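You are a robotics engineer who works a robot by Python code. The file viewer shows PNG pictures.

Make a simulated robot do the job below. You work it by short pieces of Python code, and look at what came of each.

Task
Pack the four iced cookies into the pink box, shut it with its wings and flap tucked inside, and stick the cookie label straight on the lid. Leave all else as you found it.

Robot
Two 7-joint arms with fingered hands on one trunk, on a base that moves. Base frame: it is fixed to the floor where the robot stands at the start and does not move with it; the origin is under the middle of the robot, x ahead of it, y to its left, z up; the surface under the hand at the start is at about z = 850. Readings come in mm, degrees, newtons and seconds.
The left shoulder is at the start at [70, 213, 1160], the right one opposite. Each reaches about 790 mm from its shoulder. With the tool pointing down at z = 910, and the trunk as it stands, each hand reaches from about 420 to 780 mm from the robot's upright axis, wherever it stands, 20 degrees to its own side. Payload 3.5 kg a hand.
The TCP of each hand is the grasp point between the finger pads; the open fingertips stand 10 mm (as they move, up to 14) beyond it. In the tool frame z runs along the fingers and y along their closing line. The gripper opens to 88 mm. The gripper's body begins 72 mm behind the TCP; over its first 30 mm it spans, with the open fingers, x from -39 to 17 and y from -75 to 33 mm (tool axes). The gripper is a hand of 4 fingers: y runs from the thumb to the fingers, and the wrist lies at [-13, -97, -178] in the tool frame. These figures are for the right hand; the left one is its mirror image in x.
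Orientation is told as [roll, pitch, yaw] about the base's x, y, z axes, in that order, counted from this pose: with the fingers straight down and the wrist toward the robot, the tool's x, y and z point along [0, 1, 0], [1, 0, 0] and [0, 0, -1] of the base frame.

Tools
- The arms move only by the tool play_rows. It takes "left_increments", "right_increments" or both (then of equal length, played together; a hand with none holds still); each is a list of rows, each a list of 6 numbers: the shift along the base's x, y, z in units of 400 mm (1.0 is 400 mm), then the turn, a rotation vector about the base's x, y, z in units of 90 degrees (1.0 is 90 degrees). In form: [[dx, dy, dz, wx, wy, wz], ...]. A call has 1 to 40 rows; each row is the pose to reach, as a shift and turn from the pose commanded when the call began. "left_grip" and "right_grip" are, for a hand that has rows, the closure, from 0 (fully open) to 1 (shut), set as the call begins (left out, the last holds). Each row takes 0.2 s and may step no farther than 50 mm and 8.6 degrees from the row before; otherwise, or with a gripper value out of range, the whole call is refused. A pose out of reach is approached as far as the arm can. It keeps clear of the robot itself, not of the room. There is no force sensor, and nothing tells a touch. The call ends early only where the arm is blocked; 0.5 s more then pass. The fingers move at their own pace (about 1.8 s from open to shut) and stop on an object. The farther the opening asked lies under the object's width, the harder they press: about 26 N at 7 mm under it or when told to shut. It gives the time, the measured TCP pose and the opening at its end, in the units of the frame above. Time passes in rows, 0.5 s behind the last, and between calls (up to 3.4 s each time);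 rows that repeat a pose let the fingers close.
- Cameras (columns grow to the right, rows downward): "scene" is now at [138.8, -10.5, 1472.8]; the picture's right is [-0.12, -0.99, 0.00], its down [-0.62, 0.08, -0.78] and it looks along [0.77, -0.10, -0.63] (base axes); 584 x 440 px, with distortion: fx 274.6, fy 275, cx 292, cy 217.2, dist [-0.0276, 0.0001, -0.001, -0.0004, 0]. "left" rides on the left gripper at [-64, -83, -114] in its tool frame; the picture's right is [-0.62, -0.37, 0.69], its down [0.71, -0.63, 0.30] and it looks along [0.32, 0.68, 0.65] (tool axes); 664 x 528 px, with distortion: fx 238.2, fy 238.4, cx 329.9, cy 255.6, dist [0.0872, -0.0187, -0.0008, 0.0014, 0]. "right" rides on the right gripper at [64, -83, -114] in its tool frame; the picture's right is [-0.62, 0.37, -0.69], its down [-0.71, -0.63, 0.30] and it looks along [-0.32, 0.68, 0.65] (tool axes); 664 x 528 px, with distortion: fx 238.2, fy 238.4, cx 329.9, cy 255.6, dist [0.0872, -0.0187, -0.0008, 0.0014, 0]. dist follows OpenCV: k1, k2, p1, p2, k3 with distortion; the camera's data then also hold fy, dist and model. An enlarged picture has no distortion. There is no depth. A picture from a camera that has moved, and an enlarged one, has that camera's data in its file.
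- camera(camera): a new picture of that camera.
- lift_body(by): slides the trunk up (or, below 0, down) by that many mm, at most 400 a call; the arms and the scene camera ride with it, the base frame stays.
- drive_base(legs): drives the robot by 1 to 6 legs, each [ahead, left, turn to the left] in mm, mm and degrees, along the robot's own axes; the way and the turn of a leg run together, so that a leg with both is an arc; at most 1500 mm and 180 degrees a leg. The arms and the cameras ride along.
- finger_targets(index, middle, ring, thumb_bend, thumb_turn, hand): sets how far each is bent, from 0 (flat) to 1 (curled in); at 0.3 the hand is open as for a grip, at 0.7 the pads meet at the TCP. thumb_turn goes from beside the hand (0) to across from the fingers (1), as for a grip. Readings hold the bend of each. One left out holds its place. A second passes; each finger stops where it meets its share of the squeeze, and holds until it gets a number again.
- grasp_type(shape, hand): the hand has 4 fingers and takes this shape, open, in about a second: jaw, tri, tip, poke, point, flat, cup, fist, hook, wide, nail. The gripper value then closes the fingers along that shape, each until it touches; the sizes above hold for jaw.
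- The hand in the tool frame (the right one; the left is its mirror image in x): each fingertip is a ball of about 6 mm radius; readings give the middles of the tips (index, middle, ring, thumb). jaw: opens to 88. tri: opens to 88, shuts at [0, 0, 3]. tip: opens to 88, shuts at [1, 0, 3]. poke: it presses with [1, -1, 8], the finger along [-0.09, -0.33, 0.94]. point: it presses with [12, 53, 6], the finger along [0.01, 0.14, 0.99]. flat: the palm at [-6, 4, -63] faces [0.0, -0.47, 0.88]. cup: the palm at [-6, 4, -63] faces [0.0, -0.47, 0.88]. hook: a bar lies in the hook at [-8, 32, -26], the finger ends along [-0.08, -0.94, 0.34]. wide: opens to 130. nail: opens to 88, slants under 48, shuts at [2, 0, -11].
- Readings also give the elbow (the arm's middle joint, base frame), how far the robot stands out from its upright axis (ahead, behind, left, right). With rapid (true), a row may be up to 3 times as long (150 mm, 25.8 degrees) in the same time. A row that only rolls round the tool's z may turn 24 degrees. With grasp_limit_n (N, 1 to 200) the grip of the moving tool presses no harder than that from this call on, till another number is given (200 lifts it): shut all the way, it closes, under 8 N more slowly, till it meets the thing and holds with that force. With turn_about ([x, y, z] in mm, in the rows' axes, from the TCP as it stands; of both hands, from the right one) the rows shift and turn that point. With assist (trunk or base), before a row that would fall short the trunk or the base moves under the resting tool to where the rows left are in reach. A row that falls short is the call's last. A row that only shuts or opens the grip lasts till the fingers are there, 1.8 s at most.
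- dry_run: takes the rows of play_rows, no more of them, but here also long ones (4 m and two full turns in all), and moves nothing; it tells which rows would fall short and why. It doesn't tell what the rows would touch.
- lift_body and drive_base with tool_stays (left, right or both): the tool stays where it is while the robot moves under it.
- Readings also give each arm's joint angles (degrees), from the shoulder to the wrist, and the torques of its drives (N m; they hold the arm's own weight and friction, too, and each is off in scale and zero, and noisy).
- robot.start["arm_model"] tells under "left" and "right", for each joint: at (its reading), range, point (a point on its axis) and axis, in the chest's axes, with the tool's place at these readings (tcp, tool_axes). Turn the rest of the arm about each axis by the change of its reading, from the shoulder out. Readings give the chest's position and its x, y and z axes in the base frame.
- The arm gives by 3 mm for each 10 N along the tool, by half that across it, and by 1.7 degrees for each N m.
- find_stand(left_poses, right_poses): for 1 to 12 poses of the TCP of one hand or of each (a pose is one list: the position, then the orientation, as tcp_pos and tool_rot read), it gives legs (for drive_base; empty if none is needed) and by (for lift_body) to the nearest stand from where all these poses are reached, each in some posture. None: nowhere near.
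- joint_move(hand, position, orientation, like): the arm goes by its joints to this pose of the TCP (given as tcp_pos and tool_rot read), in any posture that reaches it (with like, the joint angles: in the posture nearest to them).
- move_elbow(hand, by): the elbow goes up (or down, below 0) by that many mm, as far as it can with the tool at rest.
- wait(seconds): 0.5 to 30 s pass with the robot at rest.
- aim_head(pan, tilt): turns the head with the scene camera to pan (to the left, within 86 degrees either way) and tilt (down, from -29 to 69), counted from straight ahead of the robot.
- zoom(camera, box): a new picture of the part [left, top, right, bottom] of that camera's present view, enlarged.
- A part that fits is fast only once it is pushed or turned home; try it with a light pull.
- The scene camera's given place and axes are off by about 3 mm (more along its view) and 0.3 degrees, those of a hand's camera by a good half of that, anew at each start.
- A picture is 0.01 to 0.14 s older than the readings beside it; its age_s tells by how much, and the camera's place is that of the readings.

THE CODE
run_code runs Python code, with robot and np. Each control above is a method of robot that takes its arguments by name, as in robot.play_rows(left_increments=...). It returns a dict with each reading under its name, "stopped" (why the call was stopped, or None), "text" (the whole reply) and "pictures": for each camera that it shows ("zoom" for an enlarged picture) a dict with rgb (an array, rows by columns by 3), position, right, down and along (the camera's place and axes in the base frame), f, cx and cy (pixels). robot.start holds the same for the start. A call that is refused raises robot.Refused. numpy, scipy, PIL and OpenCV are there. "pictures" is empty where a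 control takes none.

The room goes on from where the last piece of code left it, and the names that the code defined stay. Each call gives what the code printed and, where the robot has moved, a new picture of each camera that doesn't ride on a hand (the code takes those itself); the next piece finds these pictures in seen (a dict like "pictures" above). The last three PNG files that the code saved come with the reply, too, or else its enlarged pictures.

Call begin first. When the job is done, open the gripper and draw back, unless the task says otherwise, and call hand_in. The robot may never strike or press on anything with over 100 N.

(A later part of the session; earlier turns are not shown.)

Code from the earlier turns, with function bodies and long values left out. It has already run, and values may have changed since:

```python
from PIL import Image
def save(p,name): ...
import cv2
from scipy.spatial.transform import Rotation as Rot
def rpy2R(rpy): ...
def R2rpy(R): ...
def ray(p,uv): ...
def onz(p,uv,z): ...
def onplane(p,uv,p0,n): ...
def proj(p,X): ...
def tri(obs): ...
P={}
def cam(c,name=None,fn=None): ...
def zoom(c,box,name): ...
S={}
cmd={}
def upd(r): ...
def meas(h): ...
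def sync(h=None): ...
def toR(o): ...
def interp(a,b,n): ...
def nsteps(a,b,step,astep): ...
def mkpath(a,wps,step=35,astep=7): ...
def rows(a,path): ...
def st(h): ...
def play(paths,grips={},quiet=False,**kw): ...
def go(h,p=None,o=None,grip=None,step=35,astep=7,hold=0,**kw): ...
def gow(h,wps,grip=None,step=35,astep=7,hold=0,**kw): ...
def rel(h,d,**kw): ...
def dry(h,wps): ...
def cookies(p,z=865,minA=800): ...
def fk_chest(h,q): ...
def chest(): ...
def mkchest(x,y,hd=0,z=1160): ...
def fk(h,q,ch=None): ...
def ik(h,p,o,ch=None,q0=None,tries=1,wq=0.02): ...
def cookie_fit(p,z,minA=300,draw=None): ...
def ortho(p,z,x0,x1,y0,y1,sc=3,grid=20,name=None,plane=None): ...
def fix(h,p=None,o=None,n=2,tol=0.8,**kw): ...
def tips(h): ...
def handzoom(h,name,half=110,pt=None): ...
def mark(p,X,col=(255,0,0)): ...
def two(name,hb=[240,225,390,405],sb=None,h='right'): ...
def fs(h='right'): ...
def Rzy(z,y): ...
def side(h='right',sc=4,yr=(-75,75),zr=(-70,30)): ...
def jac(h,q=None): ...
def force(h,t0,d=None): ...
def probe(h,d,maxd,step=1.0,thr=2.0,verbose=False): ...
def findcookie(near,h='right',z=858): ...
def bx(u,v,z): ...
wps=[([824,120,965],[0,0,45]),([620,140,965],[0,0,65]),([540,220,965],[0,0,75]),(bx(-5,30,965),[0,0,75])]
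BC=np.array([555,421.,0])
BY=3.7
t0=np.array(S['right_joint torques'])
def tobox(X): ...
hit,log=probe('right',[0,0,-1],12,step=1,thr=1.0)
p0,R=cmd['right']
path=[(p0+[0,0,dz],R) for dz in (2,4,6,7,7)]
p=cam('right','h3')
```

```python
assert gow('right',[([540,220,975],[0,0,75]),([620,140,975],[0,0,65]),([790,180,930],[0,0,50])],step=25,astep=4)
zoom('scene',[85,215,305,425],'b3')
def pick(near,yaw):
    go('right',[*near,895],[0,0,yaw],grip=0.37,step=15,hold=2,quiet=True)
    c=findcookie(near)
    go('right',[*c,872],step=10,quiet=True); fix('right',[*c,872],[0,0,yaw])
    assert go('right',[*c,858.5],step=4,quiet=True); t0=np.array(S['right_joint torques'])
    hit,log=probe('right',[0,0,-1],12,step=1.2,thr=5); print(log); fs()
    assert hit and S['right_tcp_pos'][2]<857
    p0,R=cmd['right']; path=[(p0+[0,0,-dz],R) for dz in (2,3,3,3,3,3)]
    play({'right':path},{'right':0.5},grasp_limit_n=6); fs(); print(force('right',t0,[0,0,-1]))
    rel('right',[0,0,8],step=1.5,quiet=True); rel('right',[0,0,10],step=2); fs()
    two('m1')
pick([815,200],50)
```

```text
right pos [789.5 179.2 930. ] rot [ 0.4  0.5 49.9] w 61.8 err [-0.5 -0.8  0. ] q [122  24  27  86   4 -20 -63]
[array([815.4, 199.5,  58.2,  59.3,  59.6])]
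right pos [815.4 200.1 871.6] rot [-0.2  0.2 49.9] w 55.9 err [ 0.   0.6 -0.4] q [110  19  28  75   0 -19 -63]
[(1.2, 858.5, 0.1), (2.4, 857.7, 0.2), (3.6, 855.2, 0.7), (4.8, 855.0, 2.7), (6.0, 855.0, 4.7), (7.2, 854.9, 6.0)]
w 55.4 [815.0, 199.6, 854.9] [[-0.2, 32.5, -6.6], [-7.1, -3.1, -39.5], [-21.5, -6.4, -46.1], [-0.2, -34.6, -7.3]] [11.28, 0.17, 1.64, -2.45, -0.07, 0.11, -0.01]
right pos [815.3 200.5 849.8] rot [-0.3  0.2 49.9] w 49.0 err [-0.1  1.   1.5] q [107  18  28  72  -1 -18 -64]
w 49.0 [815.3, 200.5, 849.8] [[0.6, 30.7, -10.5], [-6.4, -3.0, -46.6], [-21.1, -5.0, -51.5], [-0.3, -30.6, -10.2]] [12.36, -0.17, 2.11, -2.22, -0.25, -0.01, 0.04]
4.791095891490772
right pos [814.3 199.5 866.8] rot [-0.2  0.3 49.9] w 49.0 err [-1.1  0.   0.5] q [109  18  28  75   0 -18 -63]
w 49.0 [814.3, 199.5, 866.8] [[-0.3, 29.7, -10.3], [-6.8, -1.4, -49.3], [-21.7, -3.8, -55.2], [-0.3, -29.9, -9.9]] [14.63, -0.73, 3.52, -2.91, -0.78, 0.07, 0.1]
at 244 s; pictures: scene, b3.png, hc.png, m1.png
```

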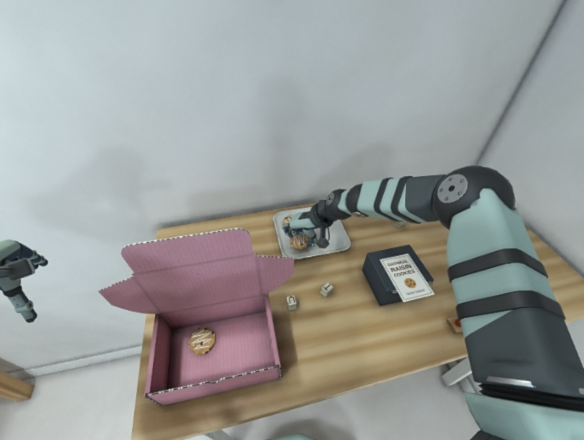

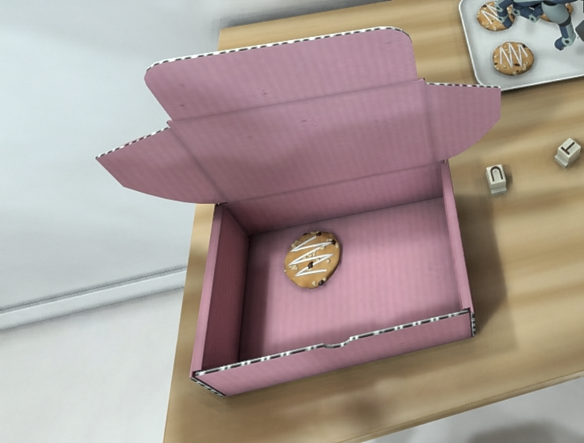

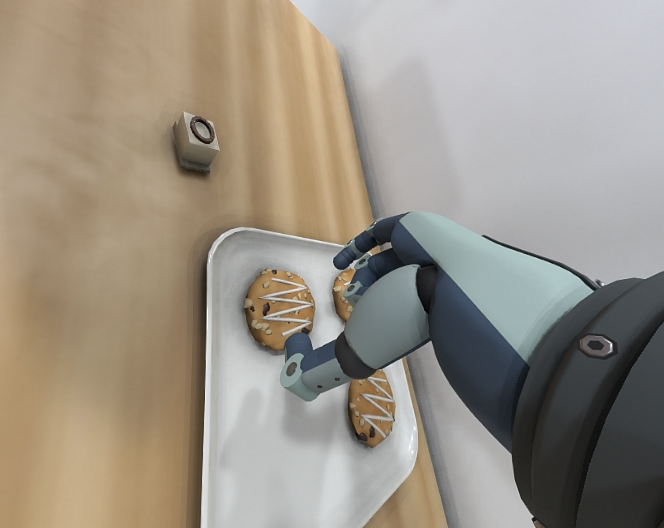

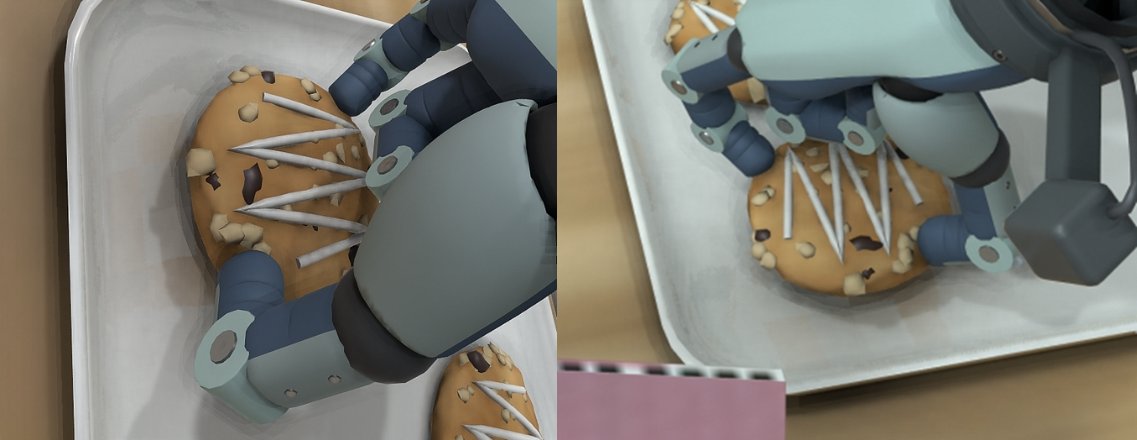

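```python
def boxpose(p,fl,fr,z=927,bias=np.array([-2.5,-1.5])):
    global BC,BY
    a=onz(p,fl,z)[:2]+bias; b=onz(p,fr,z)[:2]+bias; d=(a-b)/np.linalg.norm(a-b); n=np.array([d[1],-d[0]])
    BC=np.r_[(a+b)/2+n*75,0]; BY=np.degrees(np.arctan2(n[1],n[0])); print('box',BC,BY,np.linalg.norm(a-b))
boxpose(P['b2'],(194,383),(476,308)); boxpose(P['b3'],(191,376),(471,309))
def carry(u,v,yaw):
    p0=cmd['right'][0]
    assert gow('right',[([p0[0],p0[1],965],None)],step=8,astep=2,quiet=True)
    assert gow('right',[([640,140,965],[0,0,65]),([545,220,965],[0,0,75]),(bx(min(u,5),v,965),[0,0,yaw])],step=12,astep=2); fs()
    assert S['right_gripper_width']>47
def place(u,v,yaw):
    assert go('right',bx(min(u,12),v,900),[0,0,yaw],step=8,quiet=True)
    assert go('right',bx(u,v,866),[0,0,yaw],step=5,quiet=True); fix('right',n=1)
    assert go('right',bx(u,v,854),step=2); fs()
    two('m1')
    p0,R=cmd['right']; path=[(p0+[0,0,dz],R) for dz in (4,7,9,9,9)]
    play({'right':path},{'right':0.34}); fs()
    rel('right',[0,0,30],step=6,quiet=True)
    go('right',bx(min(u,0),v,965),[0,0,yaw],step=15,quiet=True)
    p=cam('right','h3'); print([tobox(c[:2]) for c in cookie_fit(p,858)])
carry(34,-34,72); place(34,-34,72)
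```

```text
box [554.55 421.03   0.  ] 3.663345588591989 233.09370778127888
box [558.6  423.08   0.  ] 2.3083226421870995 231.87947391793375
right pos [562.8 389.4 963.7] rot [ 0.1  0.  72. ] w 49.0 err [-2.2  0.1 -1.3] q [138   5  43 124   4   3 -48]
w 49.0 [562.8, 389.4, 963.7] [[-0.3, 29.7, -10.3], [-6.8, -1.4, -49.3], [-21.7, -3.8, -55.2], [0.5, -29.6, -9.8]] [9.6, 2.92, 3.21, -2.28, -0.74, 0.34, 0.09]
right pos [593.2 392.2 867.2] rot [ 0.1 -0.1 72. ] w 49.0 err [-0.7  1.7  1.2] q [120   0  36 113   0   9 -58]
right pos [594.5 390.4 854.2] rot [-0.3 -0.1 71.9] w 49.0 err [ 0.6 -0.1  0.2] q [118  -1  35 112  -1  11 -59]
w 49.0 [594.5, 390.4, 854.2] [[-0.3, 29.7, -10.3], [-6.8, -1.4, -49.3], [-21.7, -3.8, -55.2], [-0.5, -29.9, -10.3]] [10.82, 2.03, 3.24, -1.52, -0.92, 0.24, 0.03]
right pos [594.6 389.5 862.7] rot [-0.3 -0.1 71.8] w 57.8 err [ 0.7 -1.  -0.3] q [120   0  36 113   0  10 -59]
w 57.8 [594.6, 389.5, 862.7] [[0.3, 35.3, -5.0], [-7.1, -3.3, -40.1], [-21.3, -5.6, -46.5], [-0.4, -35.3, -5.9]] [10.65, 1.78, 3.27, -1.51, -0.86, 0.2, 0.05]
[array([ 31.9, -36.1]), array([29.5, 35. ])]
at 268 s; pictures: scene, m1.png, h3.png
```

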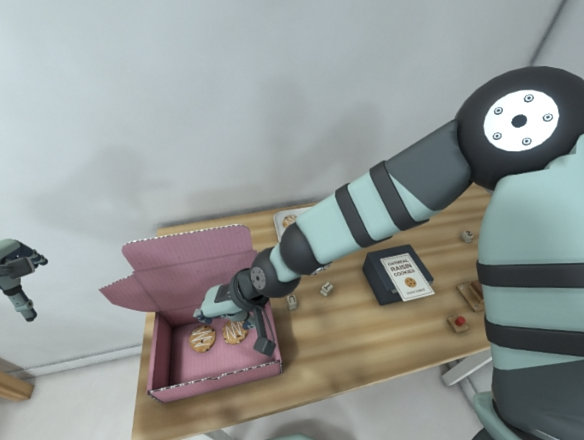

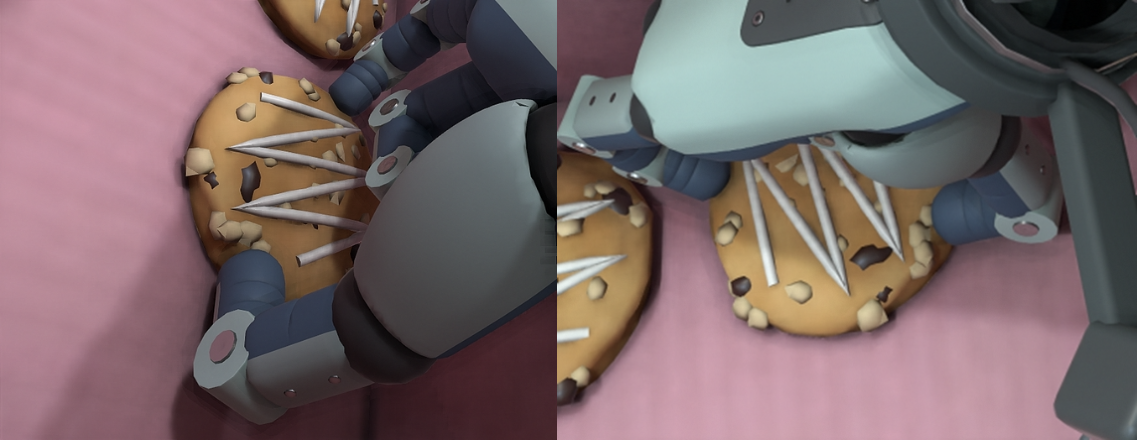

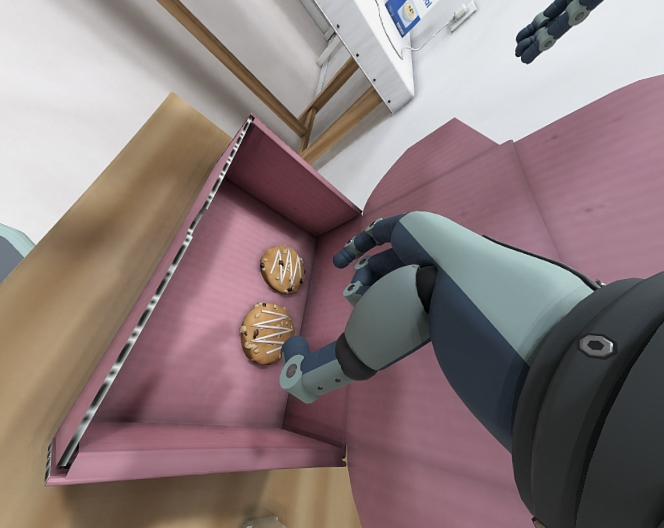

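```python
assert gow('right',[([540,220,975],[0,0,75]),([620,140,975],[0,0,65]),([850,170,930],[0,0,40])],step=25,astep=4)
zoom('scene',[85,215,305,425],'b3')
pick([898,208],40)
```

```text
right pos [848.9 170.6 931.7] rot [-0.1  0.1 40.1] w 57.8 err [-1.1  0.6  1.7] q [115  19  28  70   5 -23 -55]
[array([898.6, 208.4,  56.1,  60.9,  97.4])]
right pos [900.9 208.5 872.3] rot [-0.1  0.1 40.1] w 56.0 err [2.3 0.1 0.3] q [ 97   7  30  40   3 -31 -53]
[(1.2, 858.0, 0.3), (2.4, 855.8, 0.1), (3.6, 855.4, -0.1), (4.8, 854.9, 0.9), (6.0, 855.7, 3.0), (7.2, 855.6, 4.3), (8.4, 855.4, 5.4)]
w 55.8 [899.2, 208.3, 855.4] [[0.1, 32.9, -6.0], [-7.0, -3.2, -38.7], [-21.3, -5.6, -46.5], [-0.7, -33.6, -6.8]] [12.44, -0.64, 1.37, -2.61, -0.37, -0.13, 0.07]
right pos [899.6 208.8 850.4] rot [-0.3 -0.1 39.7] w 49.3 err [1.  0.4 3.3] q [ 93   6  30  36   2 -31 -53]
w 49.3 [899.6, 208.8, 850.4] [[-0.6, 29.7, -9.2], [-7.1, -2.7, -44.5], [-21.7, -6.0, -51.0], [0.2, -30.7, -11.5]] [12.54, -0.41, 1.16, -2.41, -0.3, -0.03, 0.02]
5.691843963986368
right pos [899.2 208.7 864.9] rot [ 0.  -0.1 39.8] w 49.2 err [ 0.6  0.3 -0.2] q [ 96   7  29  40   2 -31 -52]
w 49.2 [899.2, 208.7, 864.9] [[-0.7, 29.7, -9.4], [-7.3, -1.8, -49.1], [-20.4, -3.3, -55.2], [1.0, -30.1, -9.8]] [16.48, 0.74, 2.13, -3.93, -0.7, 0.14, 0.09]
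at 286 s; pictures: scene, b3.png, hc.png, m1.png
```

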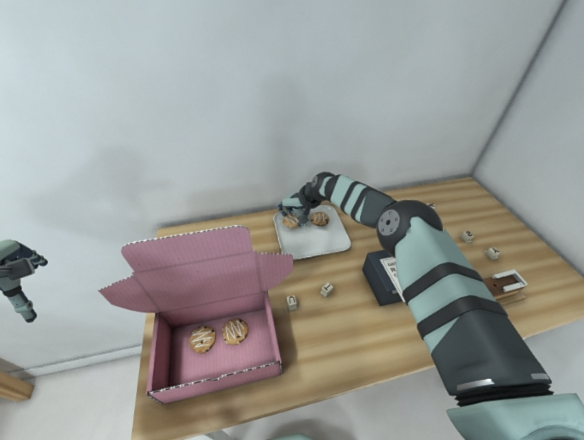

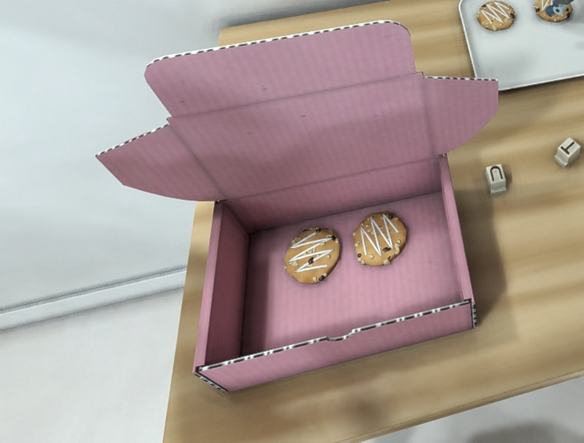

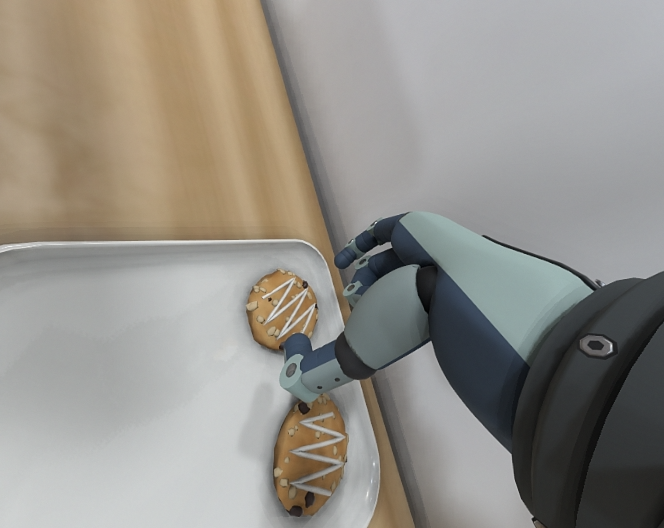

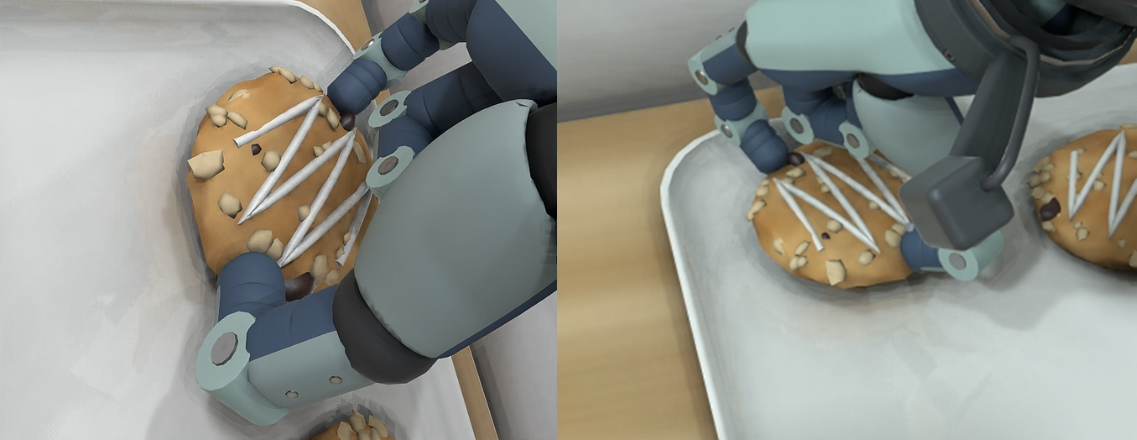

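```python
boxpose(P['b3'],(194,370),(472,299))
cf=cookie_fit(P['b3'],858); print([tobox(c[:2]+[-2.5,-1.5]) for c in cf])
print([tobox(onz(P['b3'],q,853)[:2]+[-2.5,-1.5]) for q in [(250,234),(441,191)]])
carry(-30,36,88)
p=cam('right','h3'); print([tobox(c[:2]) for c in cookie_fit(p,858)])
```

```text
box [563.91 422.25   0.  ] 3.26453830236803 232.47434284304768
[array([28.2, 36.3]), array([ 29.9, -33.8]), array([ 324. , -232.2])]
[array([ 68.3, 104.1]), array([  69.2, -107.1])]
right pos [532.6 455.4 965.7] rot [-0.1 -0.2 87.7] w 49.3 err [ 0.7 -1.1  0.7] q [135  -4  50 116   2  -4 -54]
w 49.3 [532.6, 455.4, 965.7] [[-0.7, 29.7, -9.4], [-7.3, -1.8, -49.1], [-20.4, -3.3, -55.2], [1.0, -30.1, -9.8]] [8.82, 4.07, 2.96, -2.8, -0.91, 0.15, 0.05]
[array([ 25.3, -34.4])]
at 301 s; pictures: scene, h3.png
```

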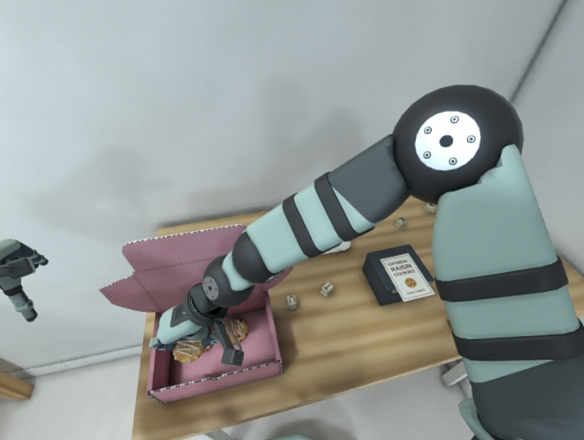

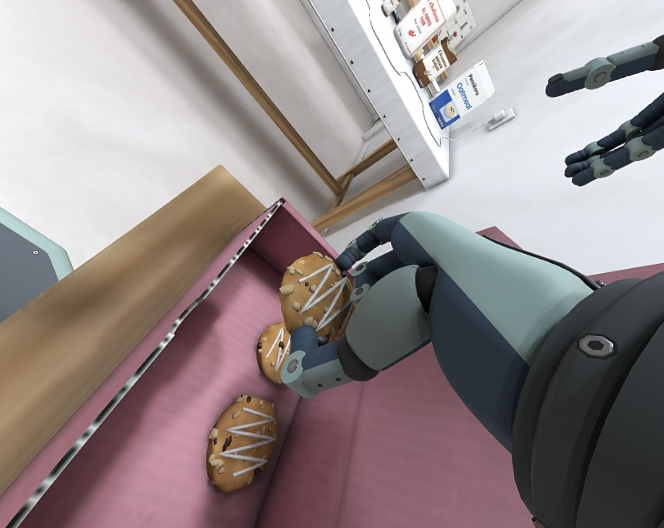

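```python
place(-33,36,90)
assert gow('right',[([540,220,975],[0,0,75]),([620,140,975],[0,0,65]),([850,110,930],[0,0,35])],step=25,astep=4)
zoom('scene',[85,215,305,425],'b3')
pick([899,120],35)
```

```text
right pos [530.1 456.5 866.5] rot [ 0.1 -0.4 90. ] w 49.3 err [1.2 0.2 0.5] q [119 -10  42 110  -1   4 -65]
right pos [529.  456.8 853. ] rot [ 0.1 -0.3 90.1] w 49.3 err [ 0.1  0.5 -1. ] q [117 -10  41 109  -2   5 -66]
w 49.3 [529.0, 456.8, 853.0] [[-0.7, 29.7, -9.4], [-7.3, -1.8, -49.1], [-20.4, -3.3, -55.2], [1.0, -30.1, -9.8]] [10.32, 2.76, 3.53, -1.66, -0.94, 0.19, 0.07]
right pos [527.6 457.6 862.4] rot [ 0.1 -0.3 90.1] w 58.3 err [-1.3  1.3 -0.6] q [118 -10  42 110  -1   5 -65]
w 58.3 [527.6, 457.6, 862.4] [[-0.1, 34.8, -3.5], [-7.0, -3.0, -39.1], [-21.2, -5.6, -46.1], [-0.7, -36.4, -5.2]] [10.13, 3.17, 3.52, -1.5, -0.94, 0.11, 0.06]
[array([ 23.1, -34.7])]
right pos [850.4 109.8 928.6] rot [ 0.   0.1 35.4] w 58.3 err [ 0.4 -0.2 -1.4] q [116  25  25  70   5 -24 -56]
[array([900.1, 118.9,  55.8,  59.6,  80.7])]
right pos [900.6 119.5 872.4] rot [ 0.2  0.  35.1] w 56.4 err [0.5 0.6 0.4] q [ 98  16  28  42   1 -32 -54]
[(1.2, 857.9, 0.2), (2.4, 853.9, 0.6), (3.6, 855.6, 0.7), (4.8, 854.4, 2.0), (6.0, 854.3, 3.9), (7.2, 854.9, 5.6)]
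w 55.6 [900.5, 118.5, 854.9] [[-0.2, 33.5, -6.7], [-7.0, -3.0, -39.1], [-20.6, -5.6, -46.1], [-0.9, -34.1, -7.0]] [13.12, 0.9, 1.09, -2.39, -0.16, -0.06, -0.04]
right pos [900.8 117.3 851. ] rot [ 0.1 -0.2 35. ] w 47.9 err [ 0.7 -1.6  2.7] q [ 93  15  28  37  -1 -33 -54]
w 47.9 [900.8, 117.3, 851.0] [[0.0, 28.6, -11.2], [-6.9, -2.6, -45.0], [-21.4, -6.2, -51.5], [-0.4, -30.6, -10.3]] [12.94, 0.06, 1.26, -2.44, -0.3, 0.01, 0.01]
5.213305952236786
right pos [901.3 118.4 866. ] rot [ 0.2 -0.1 35.1] w 47.9 err [ 1.2 -0.5 -0.3] q [ 97  16  28  41   0 -32 -54]
w 47.9 [901.3, 118.4, 866.0] [[-0.4, 28.5, -9.3], [-6.6, -1.4, -48.6], [-21.1, -2.8, -55.2], [-0.4, -30.6, -10.3]] [16.3, 0.19, 2.02, -3.95, -0.72, 0.18, 0.06]
at 330 s; pictures: scene, b3.png, hc.png, m1.png
```

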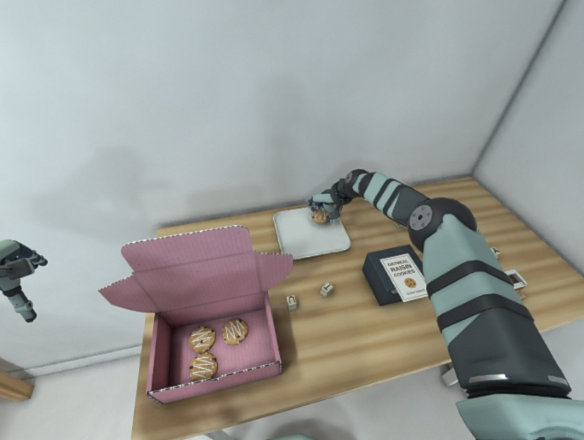

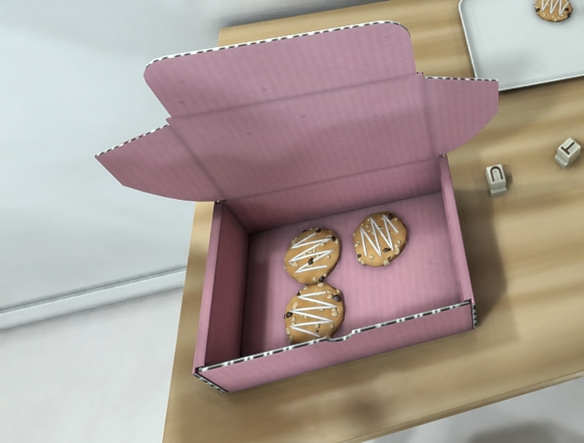

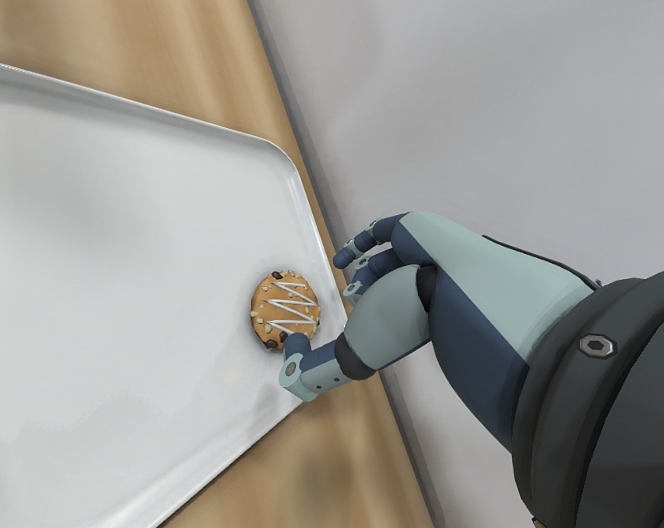

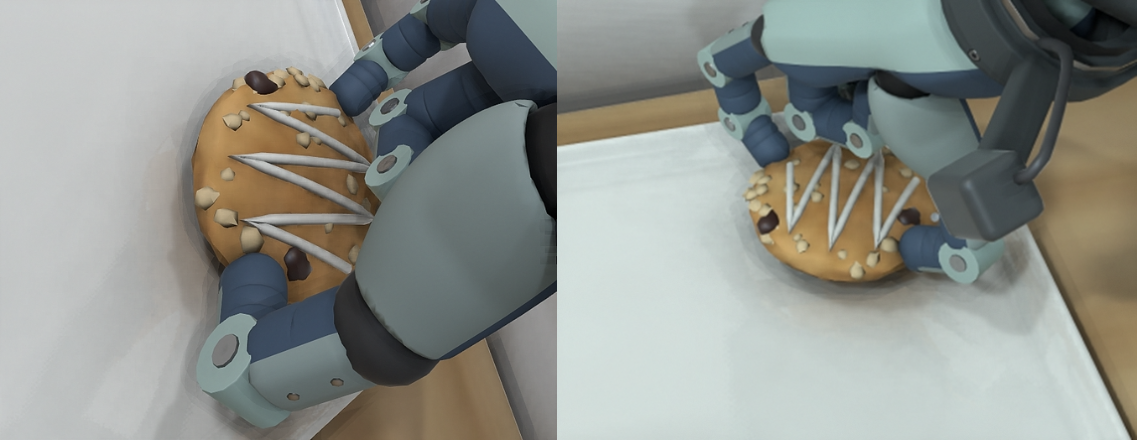

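```python
def carry(u,v,yaw):
    p0=cmd['right'][0]
    assert gow('right',[([p0[0],p0[1],965],None)],step=8,astep=2,quiet=True)
    assert S['right_gripper_width']>46
    assert gow('right',[([640,140,965],[0,0,65]),([545,220,965],[0,0,75]),(bx(min(u,5),v,965),[0,0,yaw])],step=12,astep=2); fs()
    assert S['right_gripper_width']>46
carry(-33,-36,90); place(-33,-36,90)
assert gow('right',[([540,220,975],[0,0,75]),([600,120,1000],[0,0,50])],step=25,astep=4)
zoom('scene',[85,215,305,425],'b3')
print([tobox(c[:2]+[-2.5,-1.5]) for c in cookie_fit(P['b3'],858)])
```

```text
right pos [533.8 383.9 965.5] rot [ 0.   0.  89.8] w 47.9 err [ 0.8 -0.5  0.5] q [137   7  43 124  -1  -6 -65]
w 47.9 [533.8, 383.9, 965.5] [[-0.4, 28.5, -9.3], [-6.6, -1.4, -48.6], [-21.1, -2.8, -55.2], [0.1, -30.3, -9.7]] [9.7, 2.56, 3.52, -2.44, -0.95, 0.16, 0.13]
right pos [533.9 384.  865.7] rot [ 0.1  0.1 90.4] w 47.8 err [ 0.9 -0.4 -0.3] q [120   2  37 119  -3   4 -75]
right pos [534.9 385.5 854. ] rot [ 0.2  0.2 90.5] w 47.8 err [1.9 1.1 0. ] q [118   2  36 118  -4   5 -76]
w 47.8 [534.9, 385.5, 854.0] [[-0.4, 28.5, -9.3], [-6.6, -1.4, -48.6], [-21.1, -2.8, -55.2], [0.1, -30.3, -9.7]] [10.23, 1.99, 3.13, -0.98, -1.04, 0.08, 0.04]
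right pos [534.7 383.9 862.4] rot [ 0.1  0.1 90.4] w 57.8 err [ 1.7 -0.5 -0.6] q [119   2  36 119  -4   4 -75]
w 57.8 [534.7, 383.9, 862.4] [[0.2, 34.6, -4.7], [-6.3, -3.1, -40.0], [-21.1, -5.7, -47.3], [-0.2, -36.7, -5.7]] [10.18, 1.88, 3.48, -0.72, -0.98, 0.06, 0.06]
[]
right pos [ 601.4  119.9 1000.9] rot [-0.2  0.3 50.6] w 57.9 err [ 1.4 -0.1  0.9] q [164  44   6 133  12 -12 -70]
[]
at 358 s; pictures: scene, m1.png, h3.png, b3.png
```

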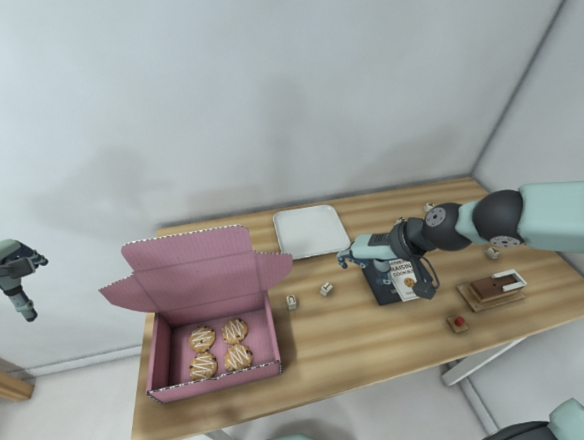

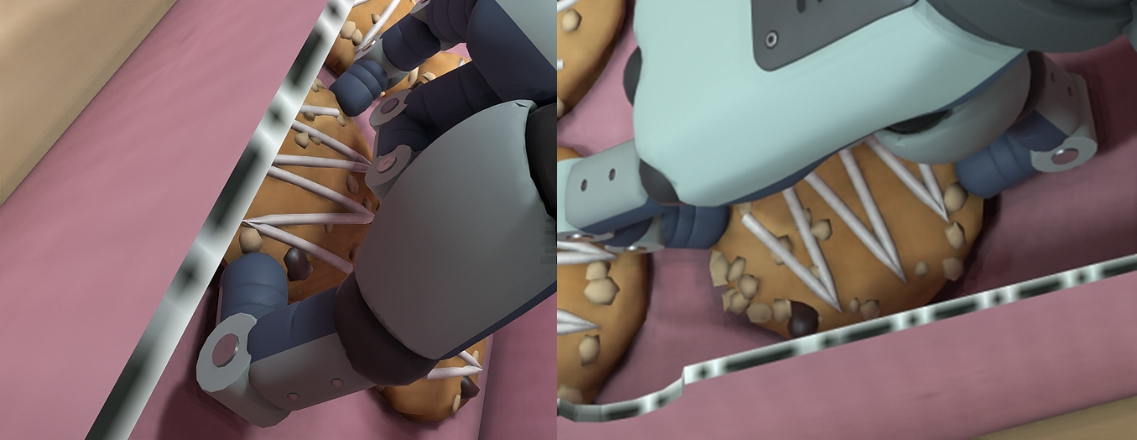

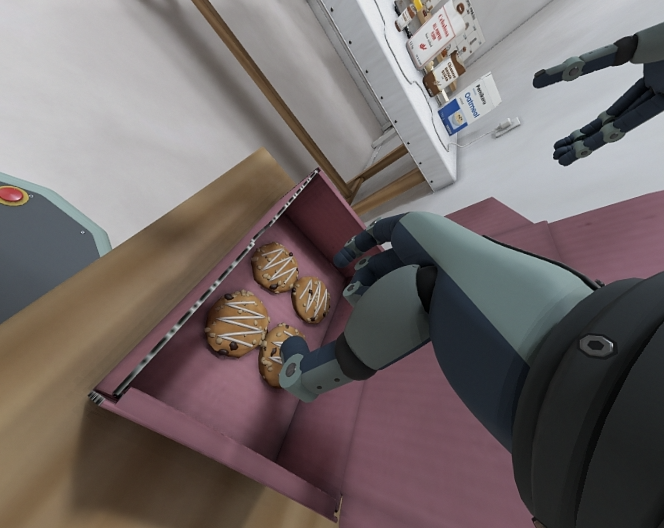

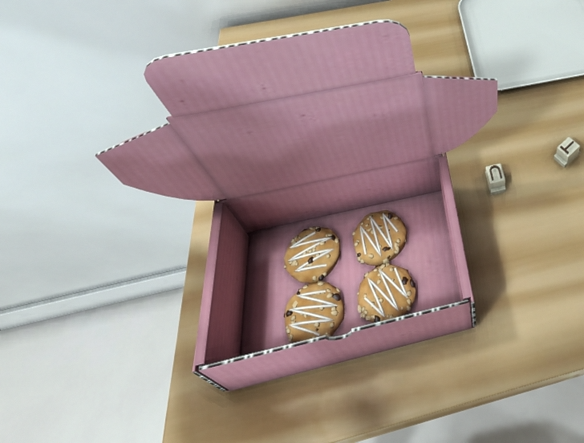

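```python
ortho(P['h3'],856,460,660,290,560,sc=3,name='o1'); ortho(P['b3'],856,460,660,290,560,sc=3,name='o2');
zoom('scene',[135,335,215,410],'z1');
```

```text
at 358 s; pictures: o1.png, o2.png, z1.png
```

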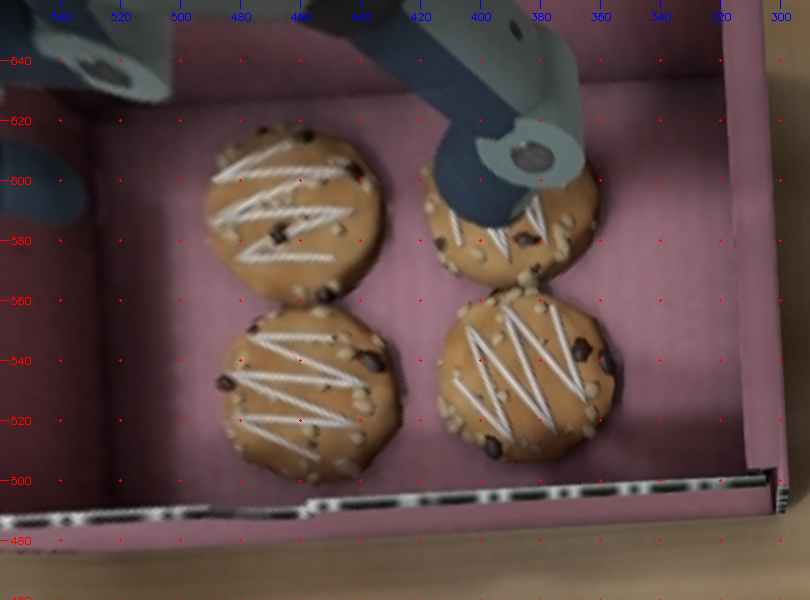

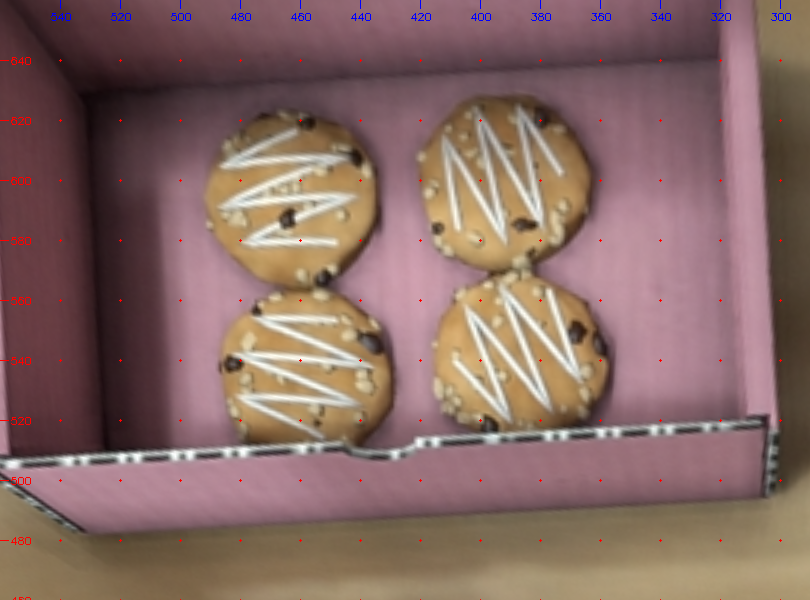

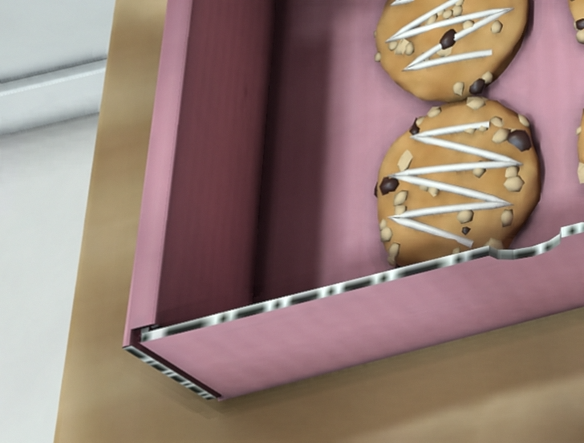

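```python
def Ry(a): return Rot.from_euler('y',a,degrees=True).as_matrix()
def Rx(a): return Rot.from_euler('x',a,degrees=True).as_matrix()
def Rz(a): return Rot.from_euler('z',a,degrees=True).as_matrix()
Rn=Ry(10)@rpy2R([0,0,93])
assert gow('right',[([540,220,975],[0,0,75]),([520,383,965],Rn)],grip=0.46,step=25,astep=4)
for cx,cy in ((535,384),(529,456)):
    assert go('right',[cx-21,cy-1,950],Rn,step=15,quiet=True)
    assert go('right',[cx-21,cy-1,870],Rn,step=8,quiet=True); fix('right',[cx-21,cy-1,870],Rn,n=1)
    t0=np.array(S['right_joint torques'])
    assert go('right',[cx-21,cy-1,851],step=3); print(force('right',t0), tips('right')[[0,3]])
    assert go('right',[cx-6,cy,851],step=2); print(force('right',t0))
    go('right',[cx-10,cy,856],step=3,quiet=True)
    go('right',[cx-12,cy,950],step=12,quiet=True)
go('right',[520,385,975],[0,0,90],step=15)
p=cam('right','h3'); ortho(p,856,460,660,290,560,sc=3,name='o1');
```

```text
right pos [520.7 382.2 965.3] rot [10.1 -0.8 93. ] w 48.0 err [ 0.7 -0.8  0.3] q [133  10  42 120  -3 -18 -64]
right pos [513.3 382.8 871.2] rot [ 9.7 -0.1 93.2] w 48.0 err [-0.7 -0.2  1.2] q [118   4  37 117  -5  -7 -73]
right pos [513.6 384.1 850.5] rot [ 9.8 -0.2 93.1] w 48.0 err [-0.4  1.1 -0.5] q [115   3  36 115  -5  -6 -74]
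[-0.13 -0.27  0.37] [[513.73 414.72 860.95]
 [517.2  354.11 861.83]]
right pos [528.6 383.1 851.9] rot [ 9.8 -0.2 93.1] w 47.9 err [-0.4 -0.9  0.9] q [115   3  35 112  -6  -9 -75]
[-0.39  1.27 -2.22]
right pos [508.4 455.3 870.1] rot [10.1 -0.5 93.1] w 47.9 err [0.4 0.3 0.1] q [116  -7  43 108  -4  -7 -64]
right pos [507.6 454.5 852.2] rot [10.1 -0.4 93.1] w 47.9 err [-0.4 -0.5  1.2] q [113  -8  41 106  -4  -6 -66]
[ 0.35 -1.77  2.18] [[507.79 485.08 862.75]
 [511.26 424.48 863.41]]
right pos [523.7 456.7 853. ] rot [10.1 -0.4 93.1] w 47.9 err [0.7 0.7 2. ] q [113  -8  40 103  -4  -9 -66]
[-0.05 -0.49  0.24]
right pos [519.2 384.9 975.9] rot [ 0.1 -0.1 90.3] w 47.9 err [-0.8 -0.1  0.9] q [139   8  45 127   0  -6 -63]
at 386 s; pictures: scene, h3.png, o1.png
```

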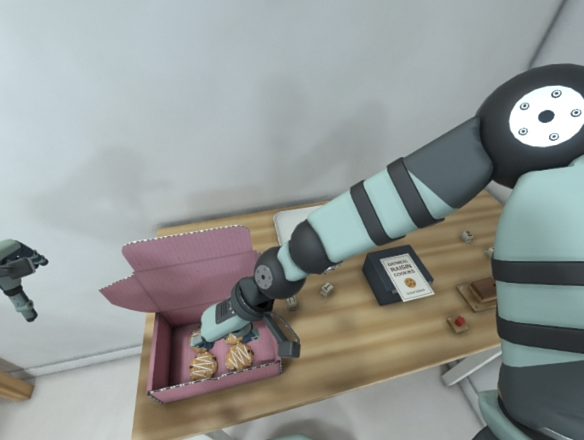

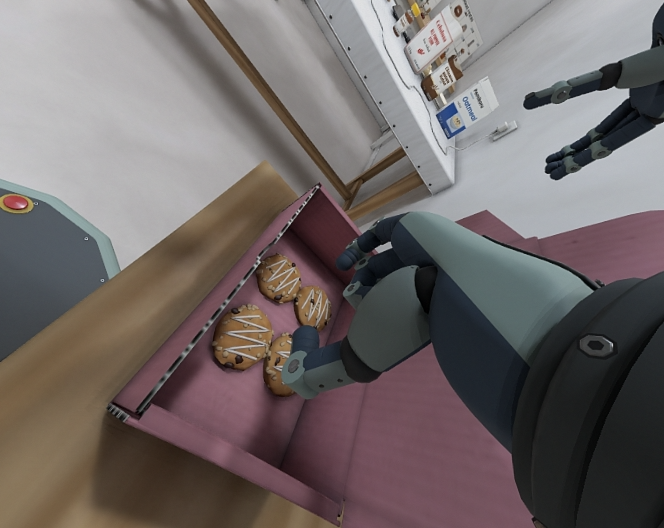

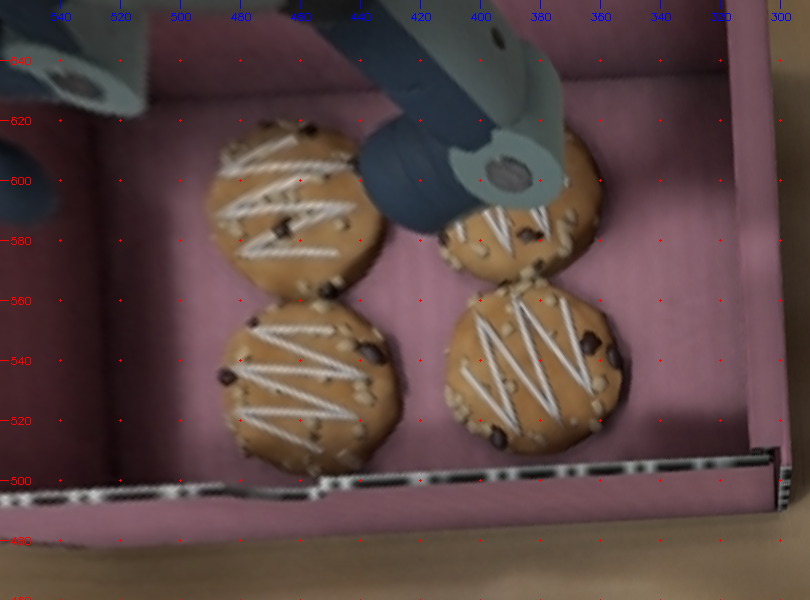

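```python
go('right',grip=0.62,hold=3); fs()
for cx,cy in ((537,382.5),(531.5,456)):
    assert go('right',[cx-24,cy-1,950],Rn,step=15,quiet=True)
    assert go('right',[cx-24,cy-1,870],Rn,step=8,quiet=True); fix('right',[cx-24,cy-1,870],Rn,n=1)
    t0=np.array(S['right_joint torques'])
    assert go('right',[cx-24,cy-1,850],step=3); print(force('right',t0), tips('right')[[0,3]])
    assert go('right',[cx-13,cy,850],step=2); print(force('right',t0))
    go('right',[cx-17,cy,856],step=3,quiet=True)
    go('right',[cx-17,cy,950],step=12,quiet=True)
go('right',[520,385,975],[0,0,90],step=15)
p=cam('right','h3'); ortho(p,856,460,660,290,560,sc=3,name='o1');
```

```text
right pos [518.8 385.1 976.4] rot [ 0.1 -0.1 90.3] w 33.9 err [-1.2  0.1  1.4] q [139   8  45 127   0  -6 -63]
w 33.9 [518.8, 385.1, 976.4] [[1.3, 22.7, -10.4], [-6.3, -3.1, -40.0], [-21.2, -6.1, -45.6], [1.2, -23.0, -12.3]] [8.74, 2.47, 3.08, -2.27, -0.9, 0.15, 0.06]
right pos [511.5 381.3 871. ] rot [10.  -0.5 92.8] w 33.9 err [-1.5 -0.2  1. ] q [118   4  37 117  -5  -7 -73]
right pos [513.  382.5 851.5] rot [10.  -0.5 92.8] w 33.9 err [0.  1.  1.5] q [114   4  36 115  -5  -6 -75]
[ 0.03 -0.15  0.2 ] [[512.42 405.11 862.17]
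 [515.08 359.47 863.62]]
right pos [523.1 382.9 852.1] rot [10.  -0.5 92.8] w 33.9 err [-0.9  0.4  2.1] q [114   3  36 113  -5  -8 -75]
[-0.37  1.62 -2.53]
right pos [508.8 455.4 868.8] rot [10.1 -0.4 93.3] w 33.9 err [ 1.3  0.4 -1.2] q [116  -7  43 107  -3  -8 -65]
right pos [508.9 456.6 850.8] rot [10.  -0.5 93.3] w 34.6 err [1.4 1.6 0.8] q [113  -8  41 105  -4  -7 -66]
[-0.33 -1.23  6.5 ] [[508.12 479.2  861.47]
 [512.02 434.63 863.99]]
right pos [521.6 456.5 847.5] rot [10.  -0.4 93.3] w 33.2 err [ 3.1  0.5 -2.5] q [112  -8  41 103  -4  -8 -66]
[-0.79  1.21  0.06]
right pos [522.  385.5 974.8] rot [ 0.2  0.2 90.4] w 33.2 err [ 2.   0.5 -0.2] q [138   8  45 126   1  -7 -63]
at 410 s; pictures: scene, h3.png, o1.png
```

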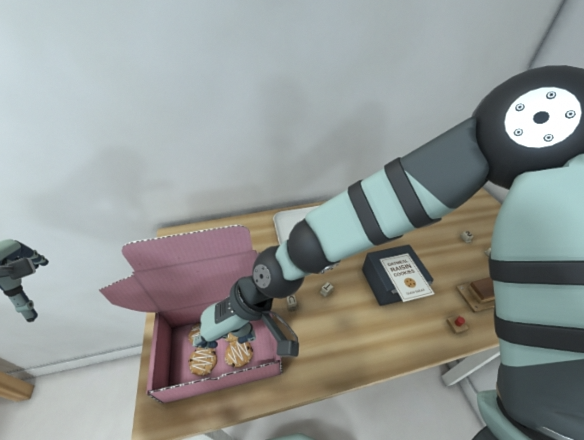

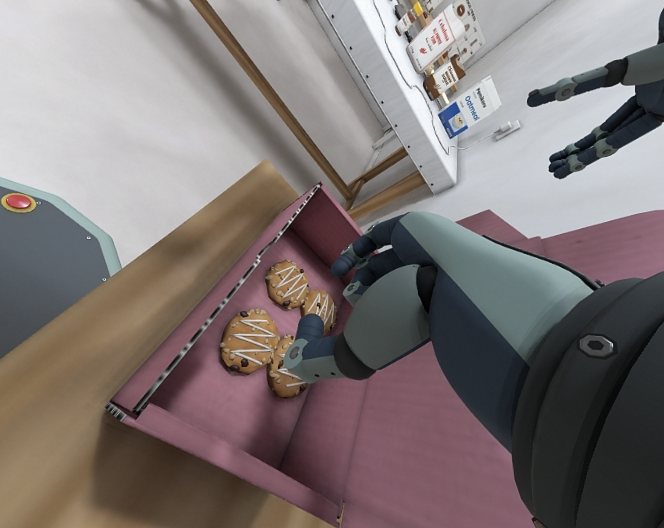

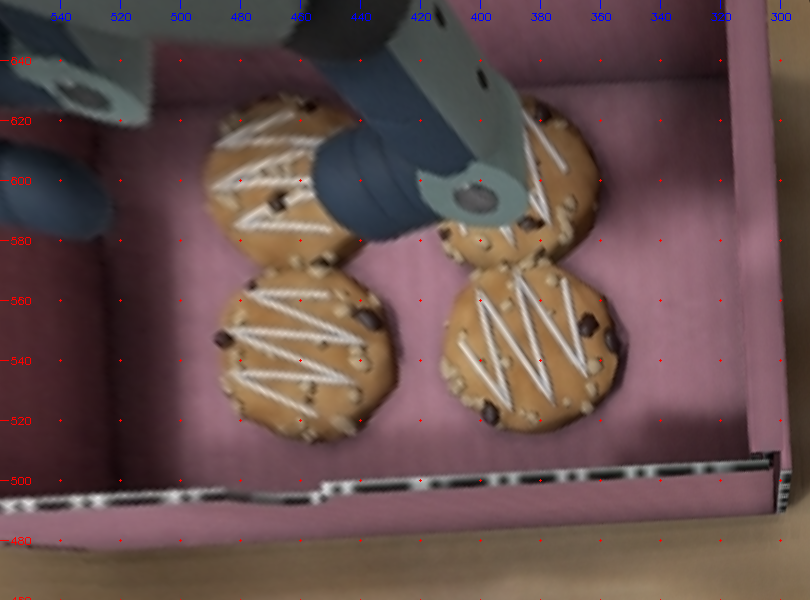

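```python
assert gow('right',[([530,220,1000],[0,0,75]),([600,110,1060],[0,0,30])],step=25,astep=4)
upd(robot.grasp_type(shape='poke',hand='right')); upd(robot.grasp_type(shape='poke',hand='left'))
x,y,hd=S['robot x, y, heading']; print(x,y,hd)
r=upd(robot.drive_base(legs=[[80-x,394-y,0],[0,0,3.3-hd]])); print(r['stopped'], r['robot x, y, heading']); sync()
r=upd(robot.aim_head(pan=0,tilt=48)); sync()
p=cam('scene','s4'); print(p['position'])
uv=proj(p,[bx(0,0,1000)])[0]; print(uv)
zoom('scene',[uv[0]-105,uv[1]-95,uv[0]+105,uv[1]+95],'b4')
st('left');st('right')
```

```text
right pos [ 603.1  111.3 1057.7] rot [ 0.2  0.3 30.4] w 33.2 err [ 3.1  1.3 -2.3] q [170  56  28 135  42 -10 -47]
196.9 328.6 -0.2
None [81.7, 393.5, 3.0]
[ 211.4  399.4 1458.2]
[290.72 237.87]
left pos [ 458.4  739.6 1110. ] rot [ 0.2  0.3 20.7] w 0.1 err [0. 0. 0.] q [170  62  45 132  83  -7 -14]
right pos [ 497.1  202.2 1058.2] rot [ 0.1  0.  33.9] w 0.0 err [0. 0. 0.] q [170  56  28 136  42 -10 -47]
at 421 s; pictures: scene, s4.png, b4.png
```

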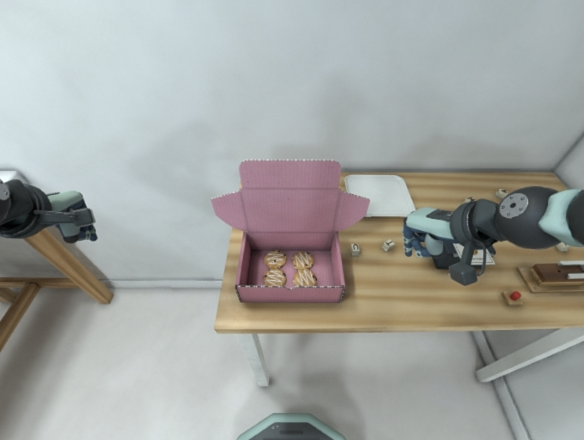

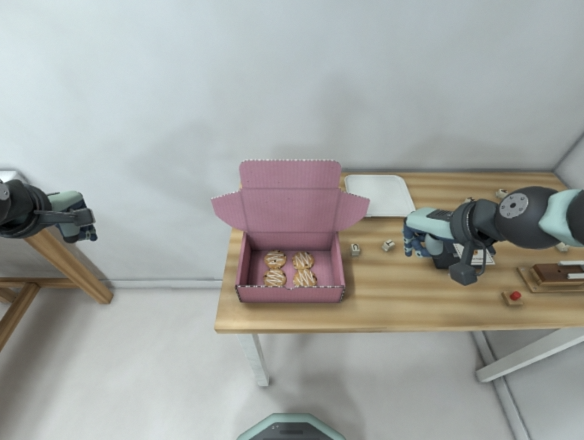

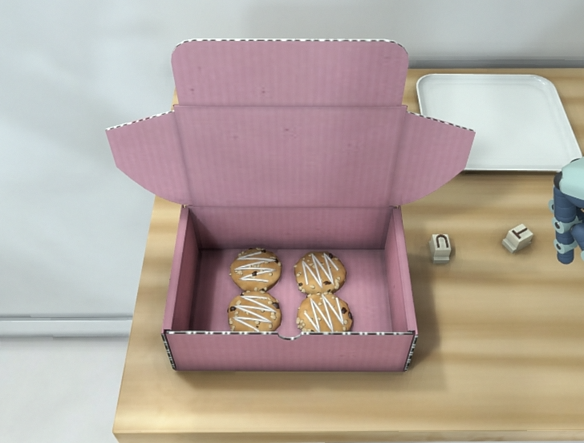

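```python
b3,b4=P['b3'],P['b4']
pts={}
for n,a,b in [('lidL',(168,119),(173,107)),('lidR',(421,72),(407,107)),('FL',(194,368),(163,332)),('FR',(472,298),(417,333)),('BL',(215,200),(181,206)),('BR',(446,153),(400,207)),('wL',(96,157),(106,130)),('wL2',(123,185),(118,168)),('wR',(497,80),(475,131)),('wR2',(497,115),(463,169)),('FLb',(227,392),(175,370)),('FRb',(474,327),(406,371))]:
    X,e=tri([(b3,a),(b4,b)]); pts[n]=X; print(n,X,e,tobox(X))
cam('right','r4')
def rect(p,o,e1,e2,r1,r2,sc=3,grid=20,name=None):
    a=np.arange(r1[0],r1[1],1/sc); b=np.arange(r2[1],r2[0],-1/sc); B,A=np.meshgrid(b,a,indexing='ij')
    X=np.array(o)+A.ravel()[:,None]*np.array(e1)+B.ravel()[:,None]*np.array(e2)
    uv=proj(p,X).astype(np.float32).reshape(*A.shape,2); im=cv2.remap(p['rgb'],uv[...,0],uv[...,1],cv2.INTER_LINEAR).copy()
    for x in range(int(np.ceil(r1[0]/grid)*grid),int(r1[1]),grid):
        cv2.putText(im,str(x),(int((x-r1[0])*sc)-8,12),0,0.35,(0,0,255),1)
        for y in range(int(np.ceil(r2[0]/grid)*grid),int(r2[1]),grid):
            cv2.circle(im,(int((x-r1[0])*sc),int((r2[1]-y)*sc)),1,(0,0,255),-1); cv2.putText(im,str(y),(2,int((r2[1]-y)*sc)+4),0,0.35,(0,0,255),1)
    if name: Image.fromarray(im).save(name+'.png')
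    return im
hm=(pts['BL']+pts['BR'])/2; e1=pts['BR']-pts['BL']; e1/=np.linalg.norm(e1); e2=(pts['lidL']+pts['lidR'])/2-hm; print(hm,e2,np.linalg.norm(e2)); e2/=np.linalg.norm(e2)
rect(b4,hm,e1,e2,(-200,200),(-30,240),name='o1');
```

```text
lidL [ 636.97  534.54 1065.4 ] [0.2, 0.2] [ 79.3 108. ]
lidR [ 645.4   322.13 1069.5 ] [0.5, 0.5] [  75.7 -104.6]
FL [486.55 536.67 923.18] [0.5, 0.5] [-70.7 118.6]
FR [499.57 302.46 921.98] [0.5, 0.5] [ -71.1 -115.9]
BL [638.57 547.14 918.73] [0.0, 0.0] [ 81.6 120.4]
BR [649.52 309.4  920.27] [0.0, 0.0] [  79.  -117.5]
wL [ 626.52  598.79 1042.09] [0.7, 0.7] [ 72.6 172.7]
wL2 [626.53 599.05 991.06] [0.8, 0.8] [ 72.6 173. ]
wR [ 647.57  253.99 1040.02] [0.3, 0.3] [  73.9 -172.8]
wR2 [640.28 256.16 993.91] [1.3, 1.3] [  66.8 -170.2]
FLb [483.12 534.73 849.32] [0.2, 0.2] [-74.3 116.9]
FRb [495.52 303.37 849.97] [0.4, 0.4] [ -75.1 -114.8]
[644.04 428.27 919.5 ] [ -2.86   0.07 147.95] 147.9782538357026
at 421 s; pictures: r4.png, o1.png
```

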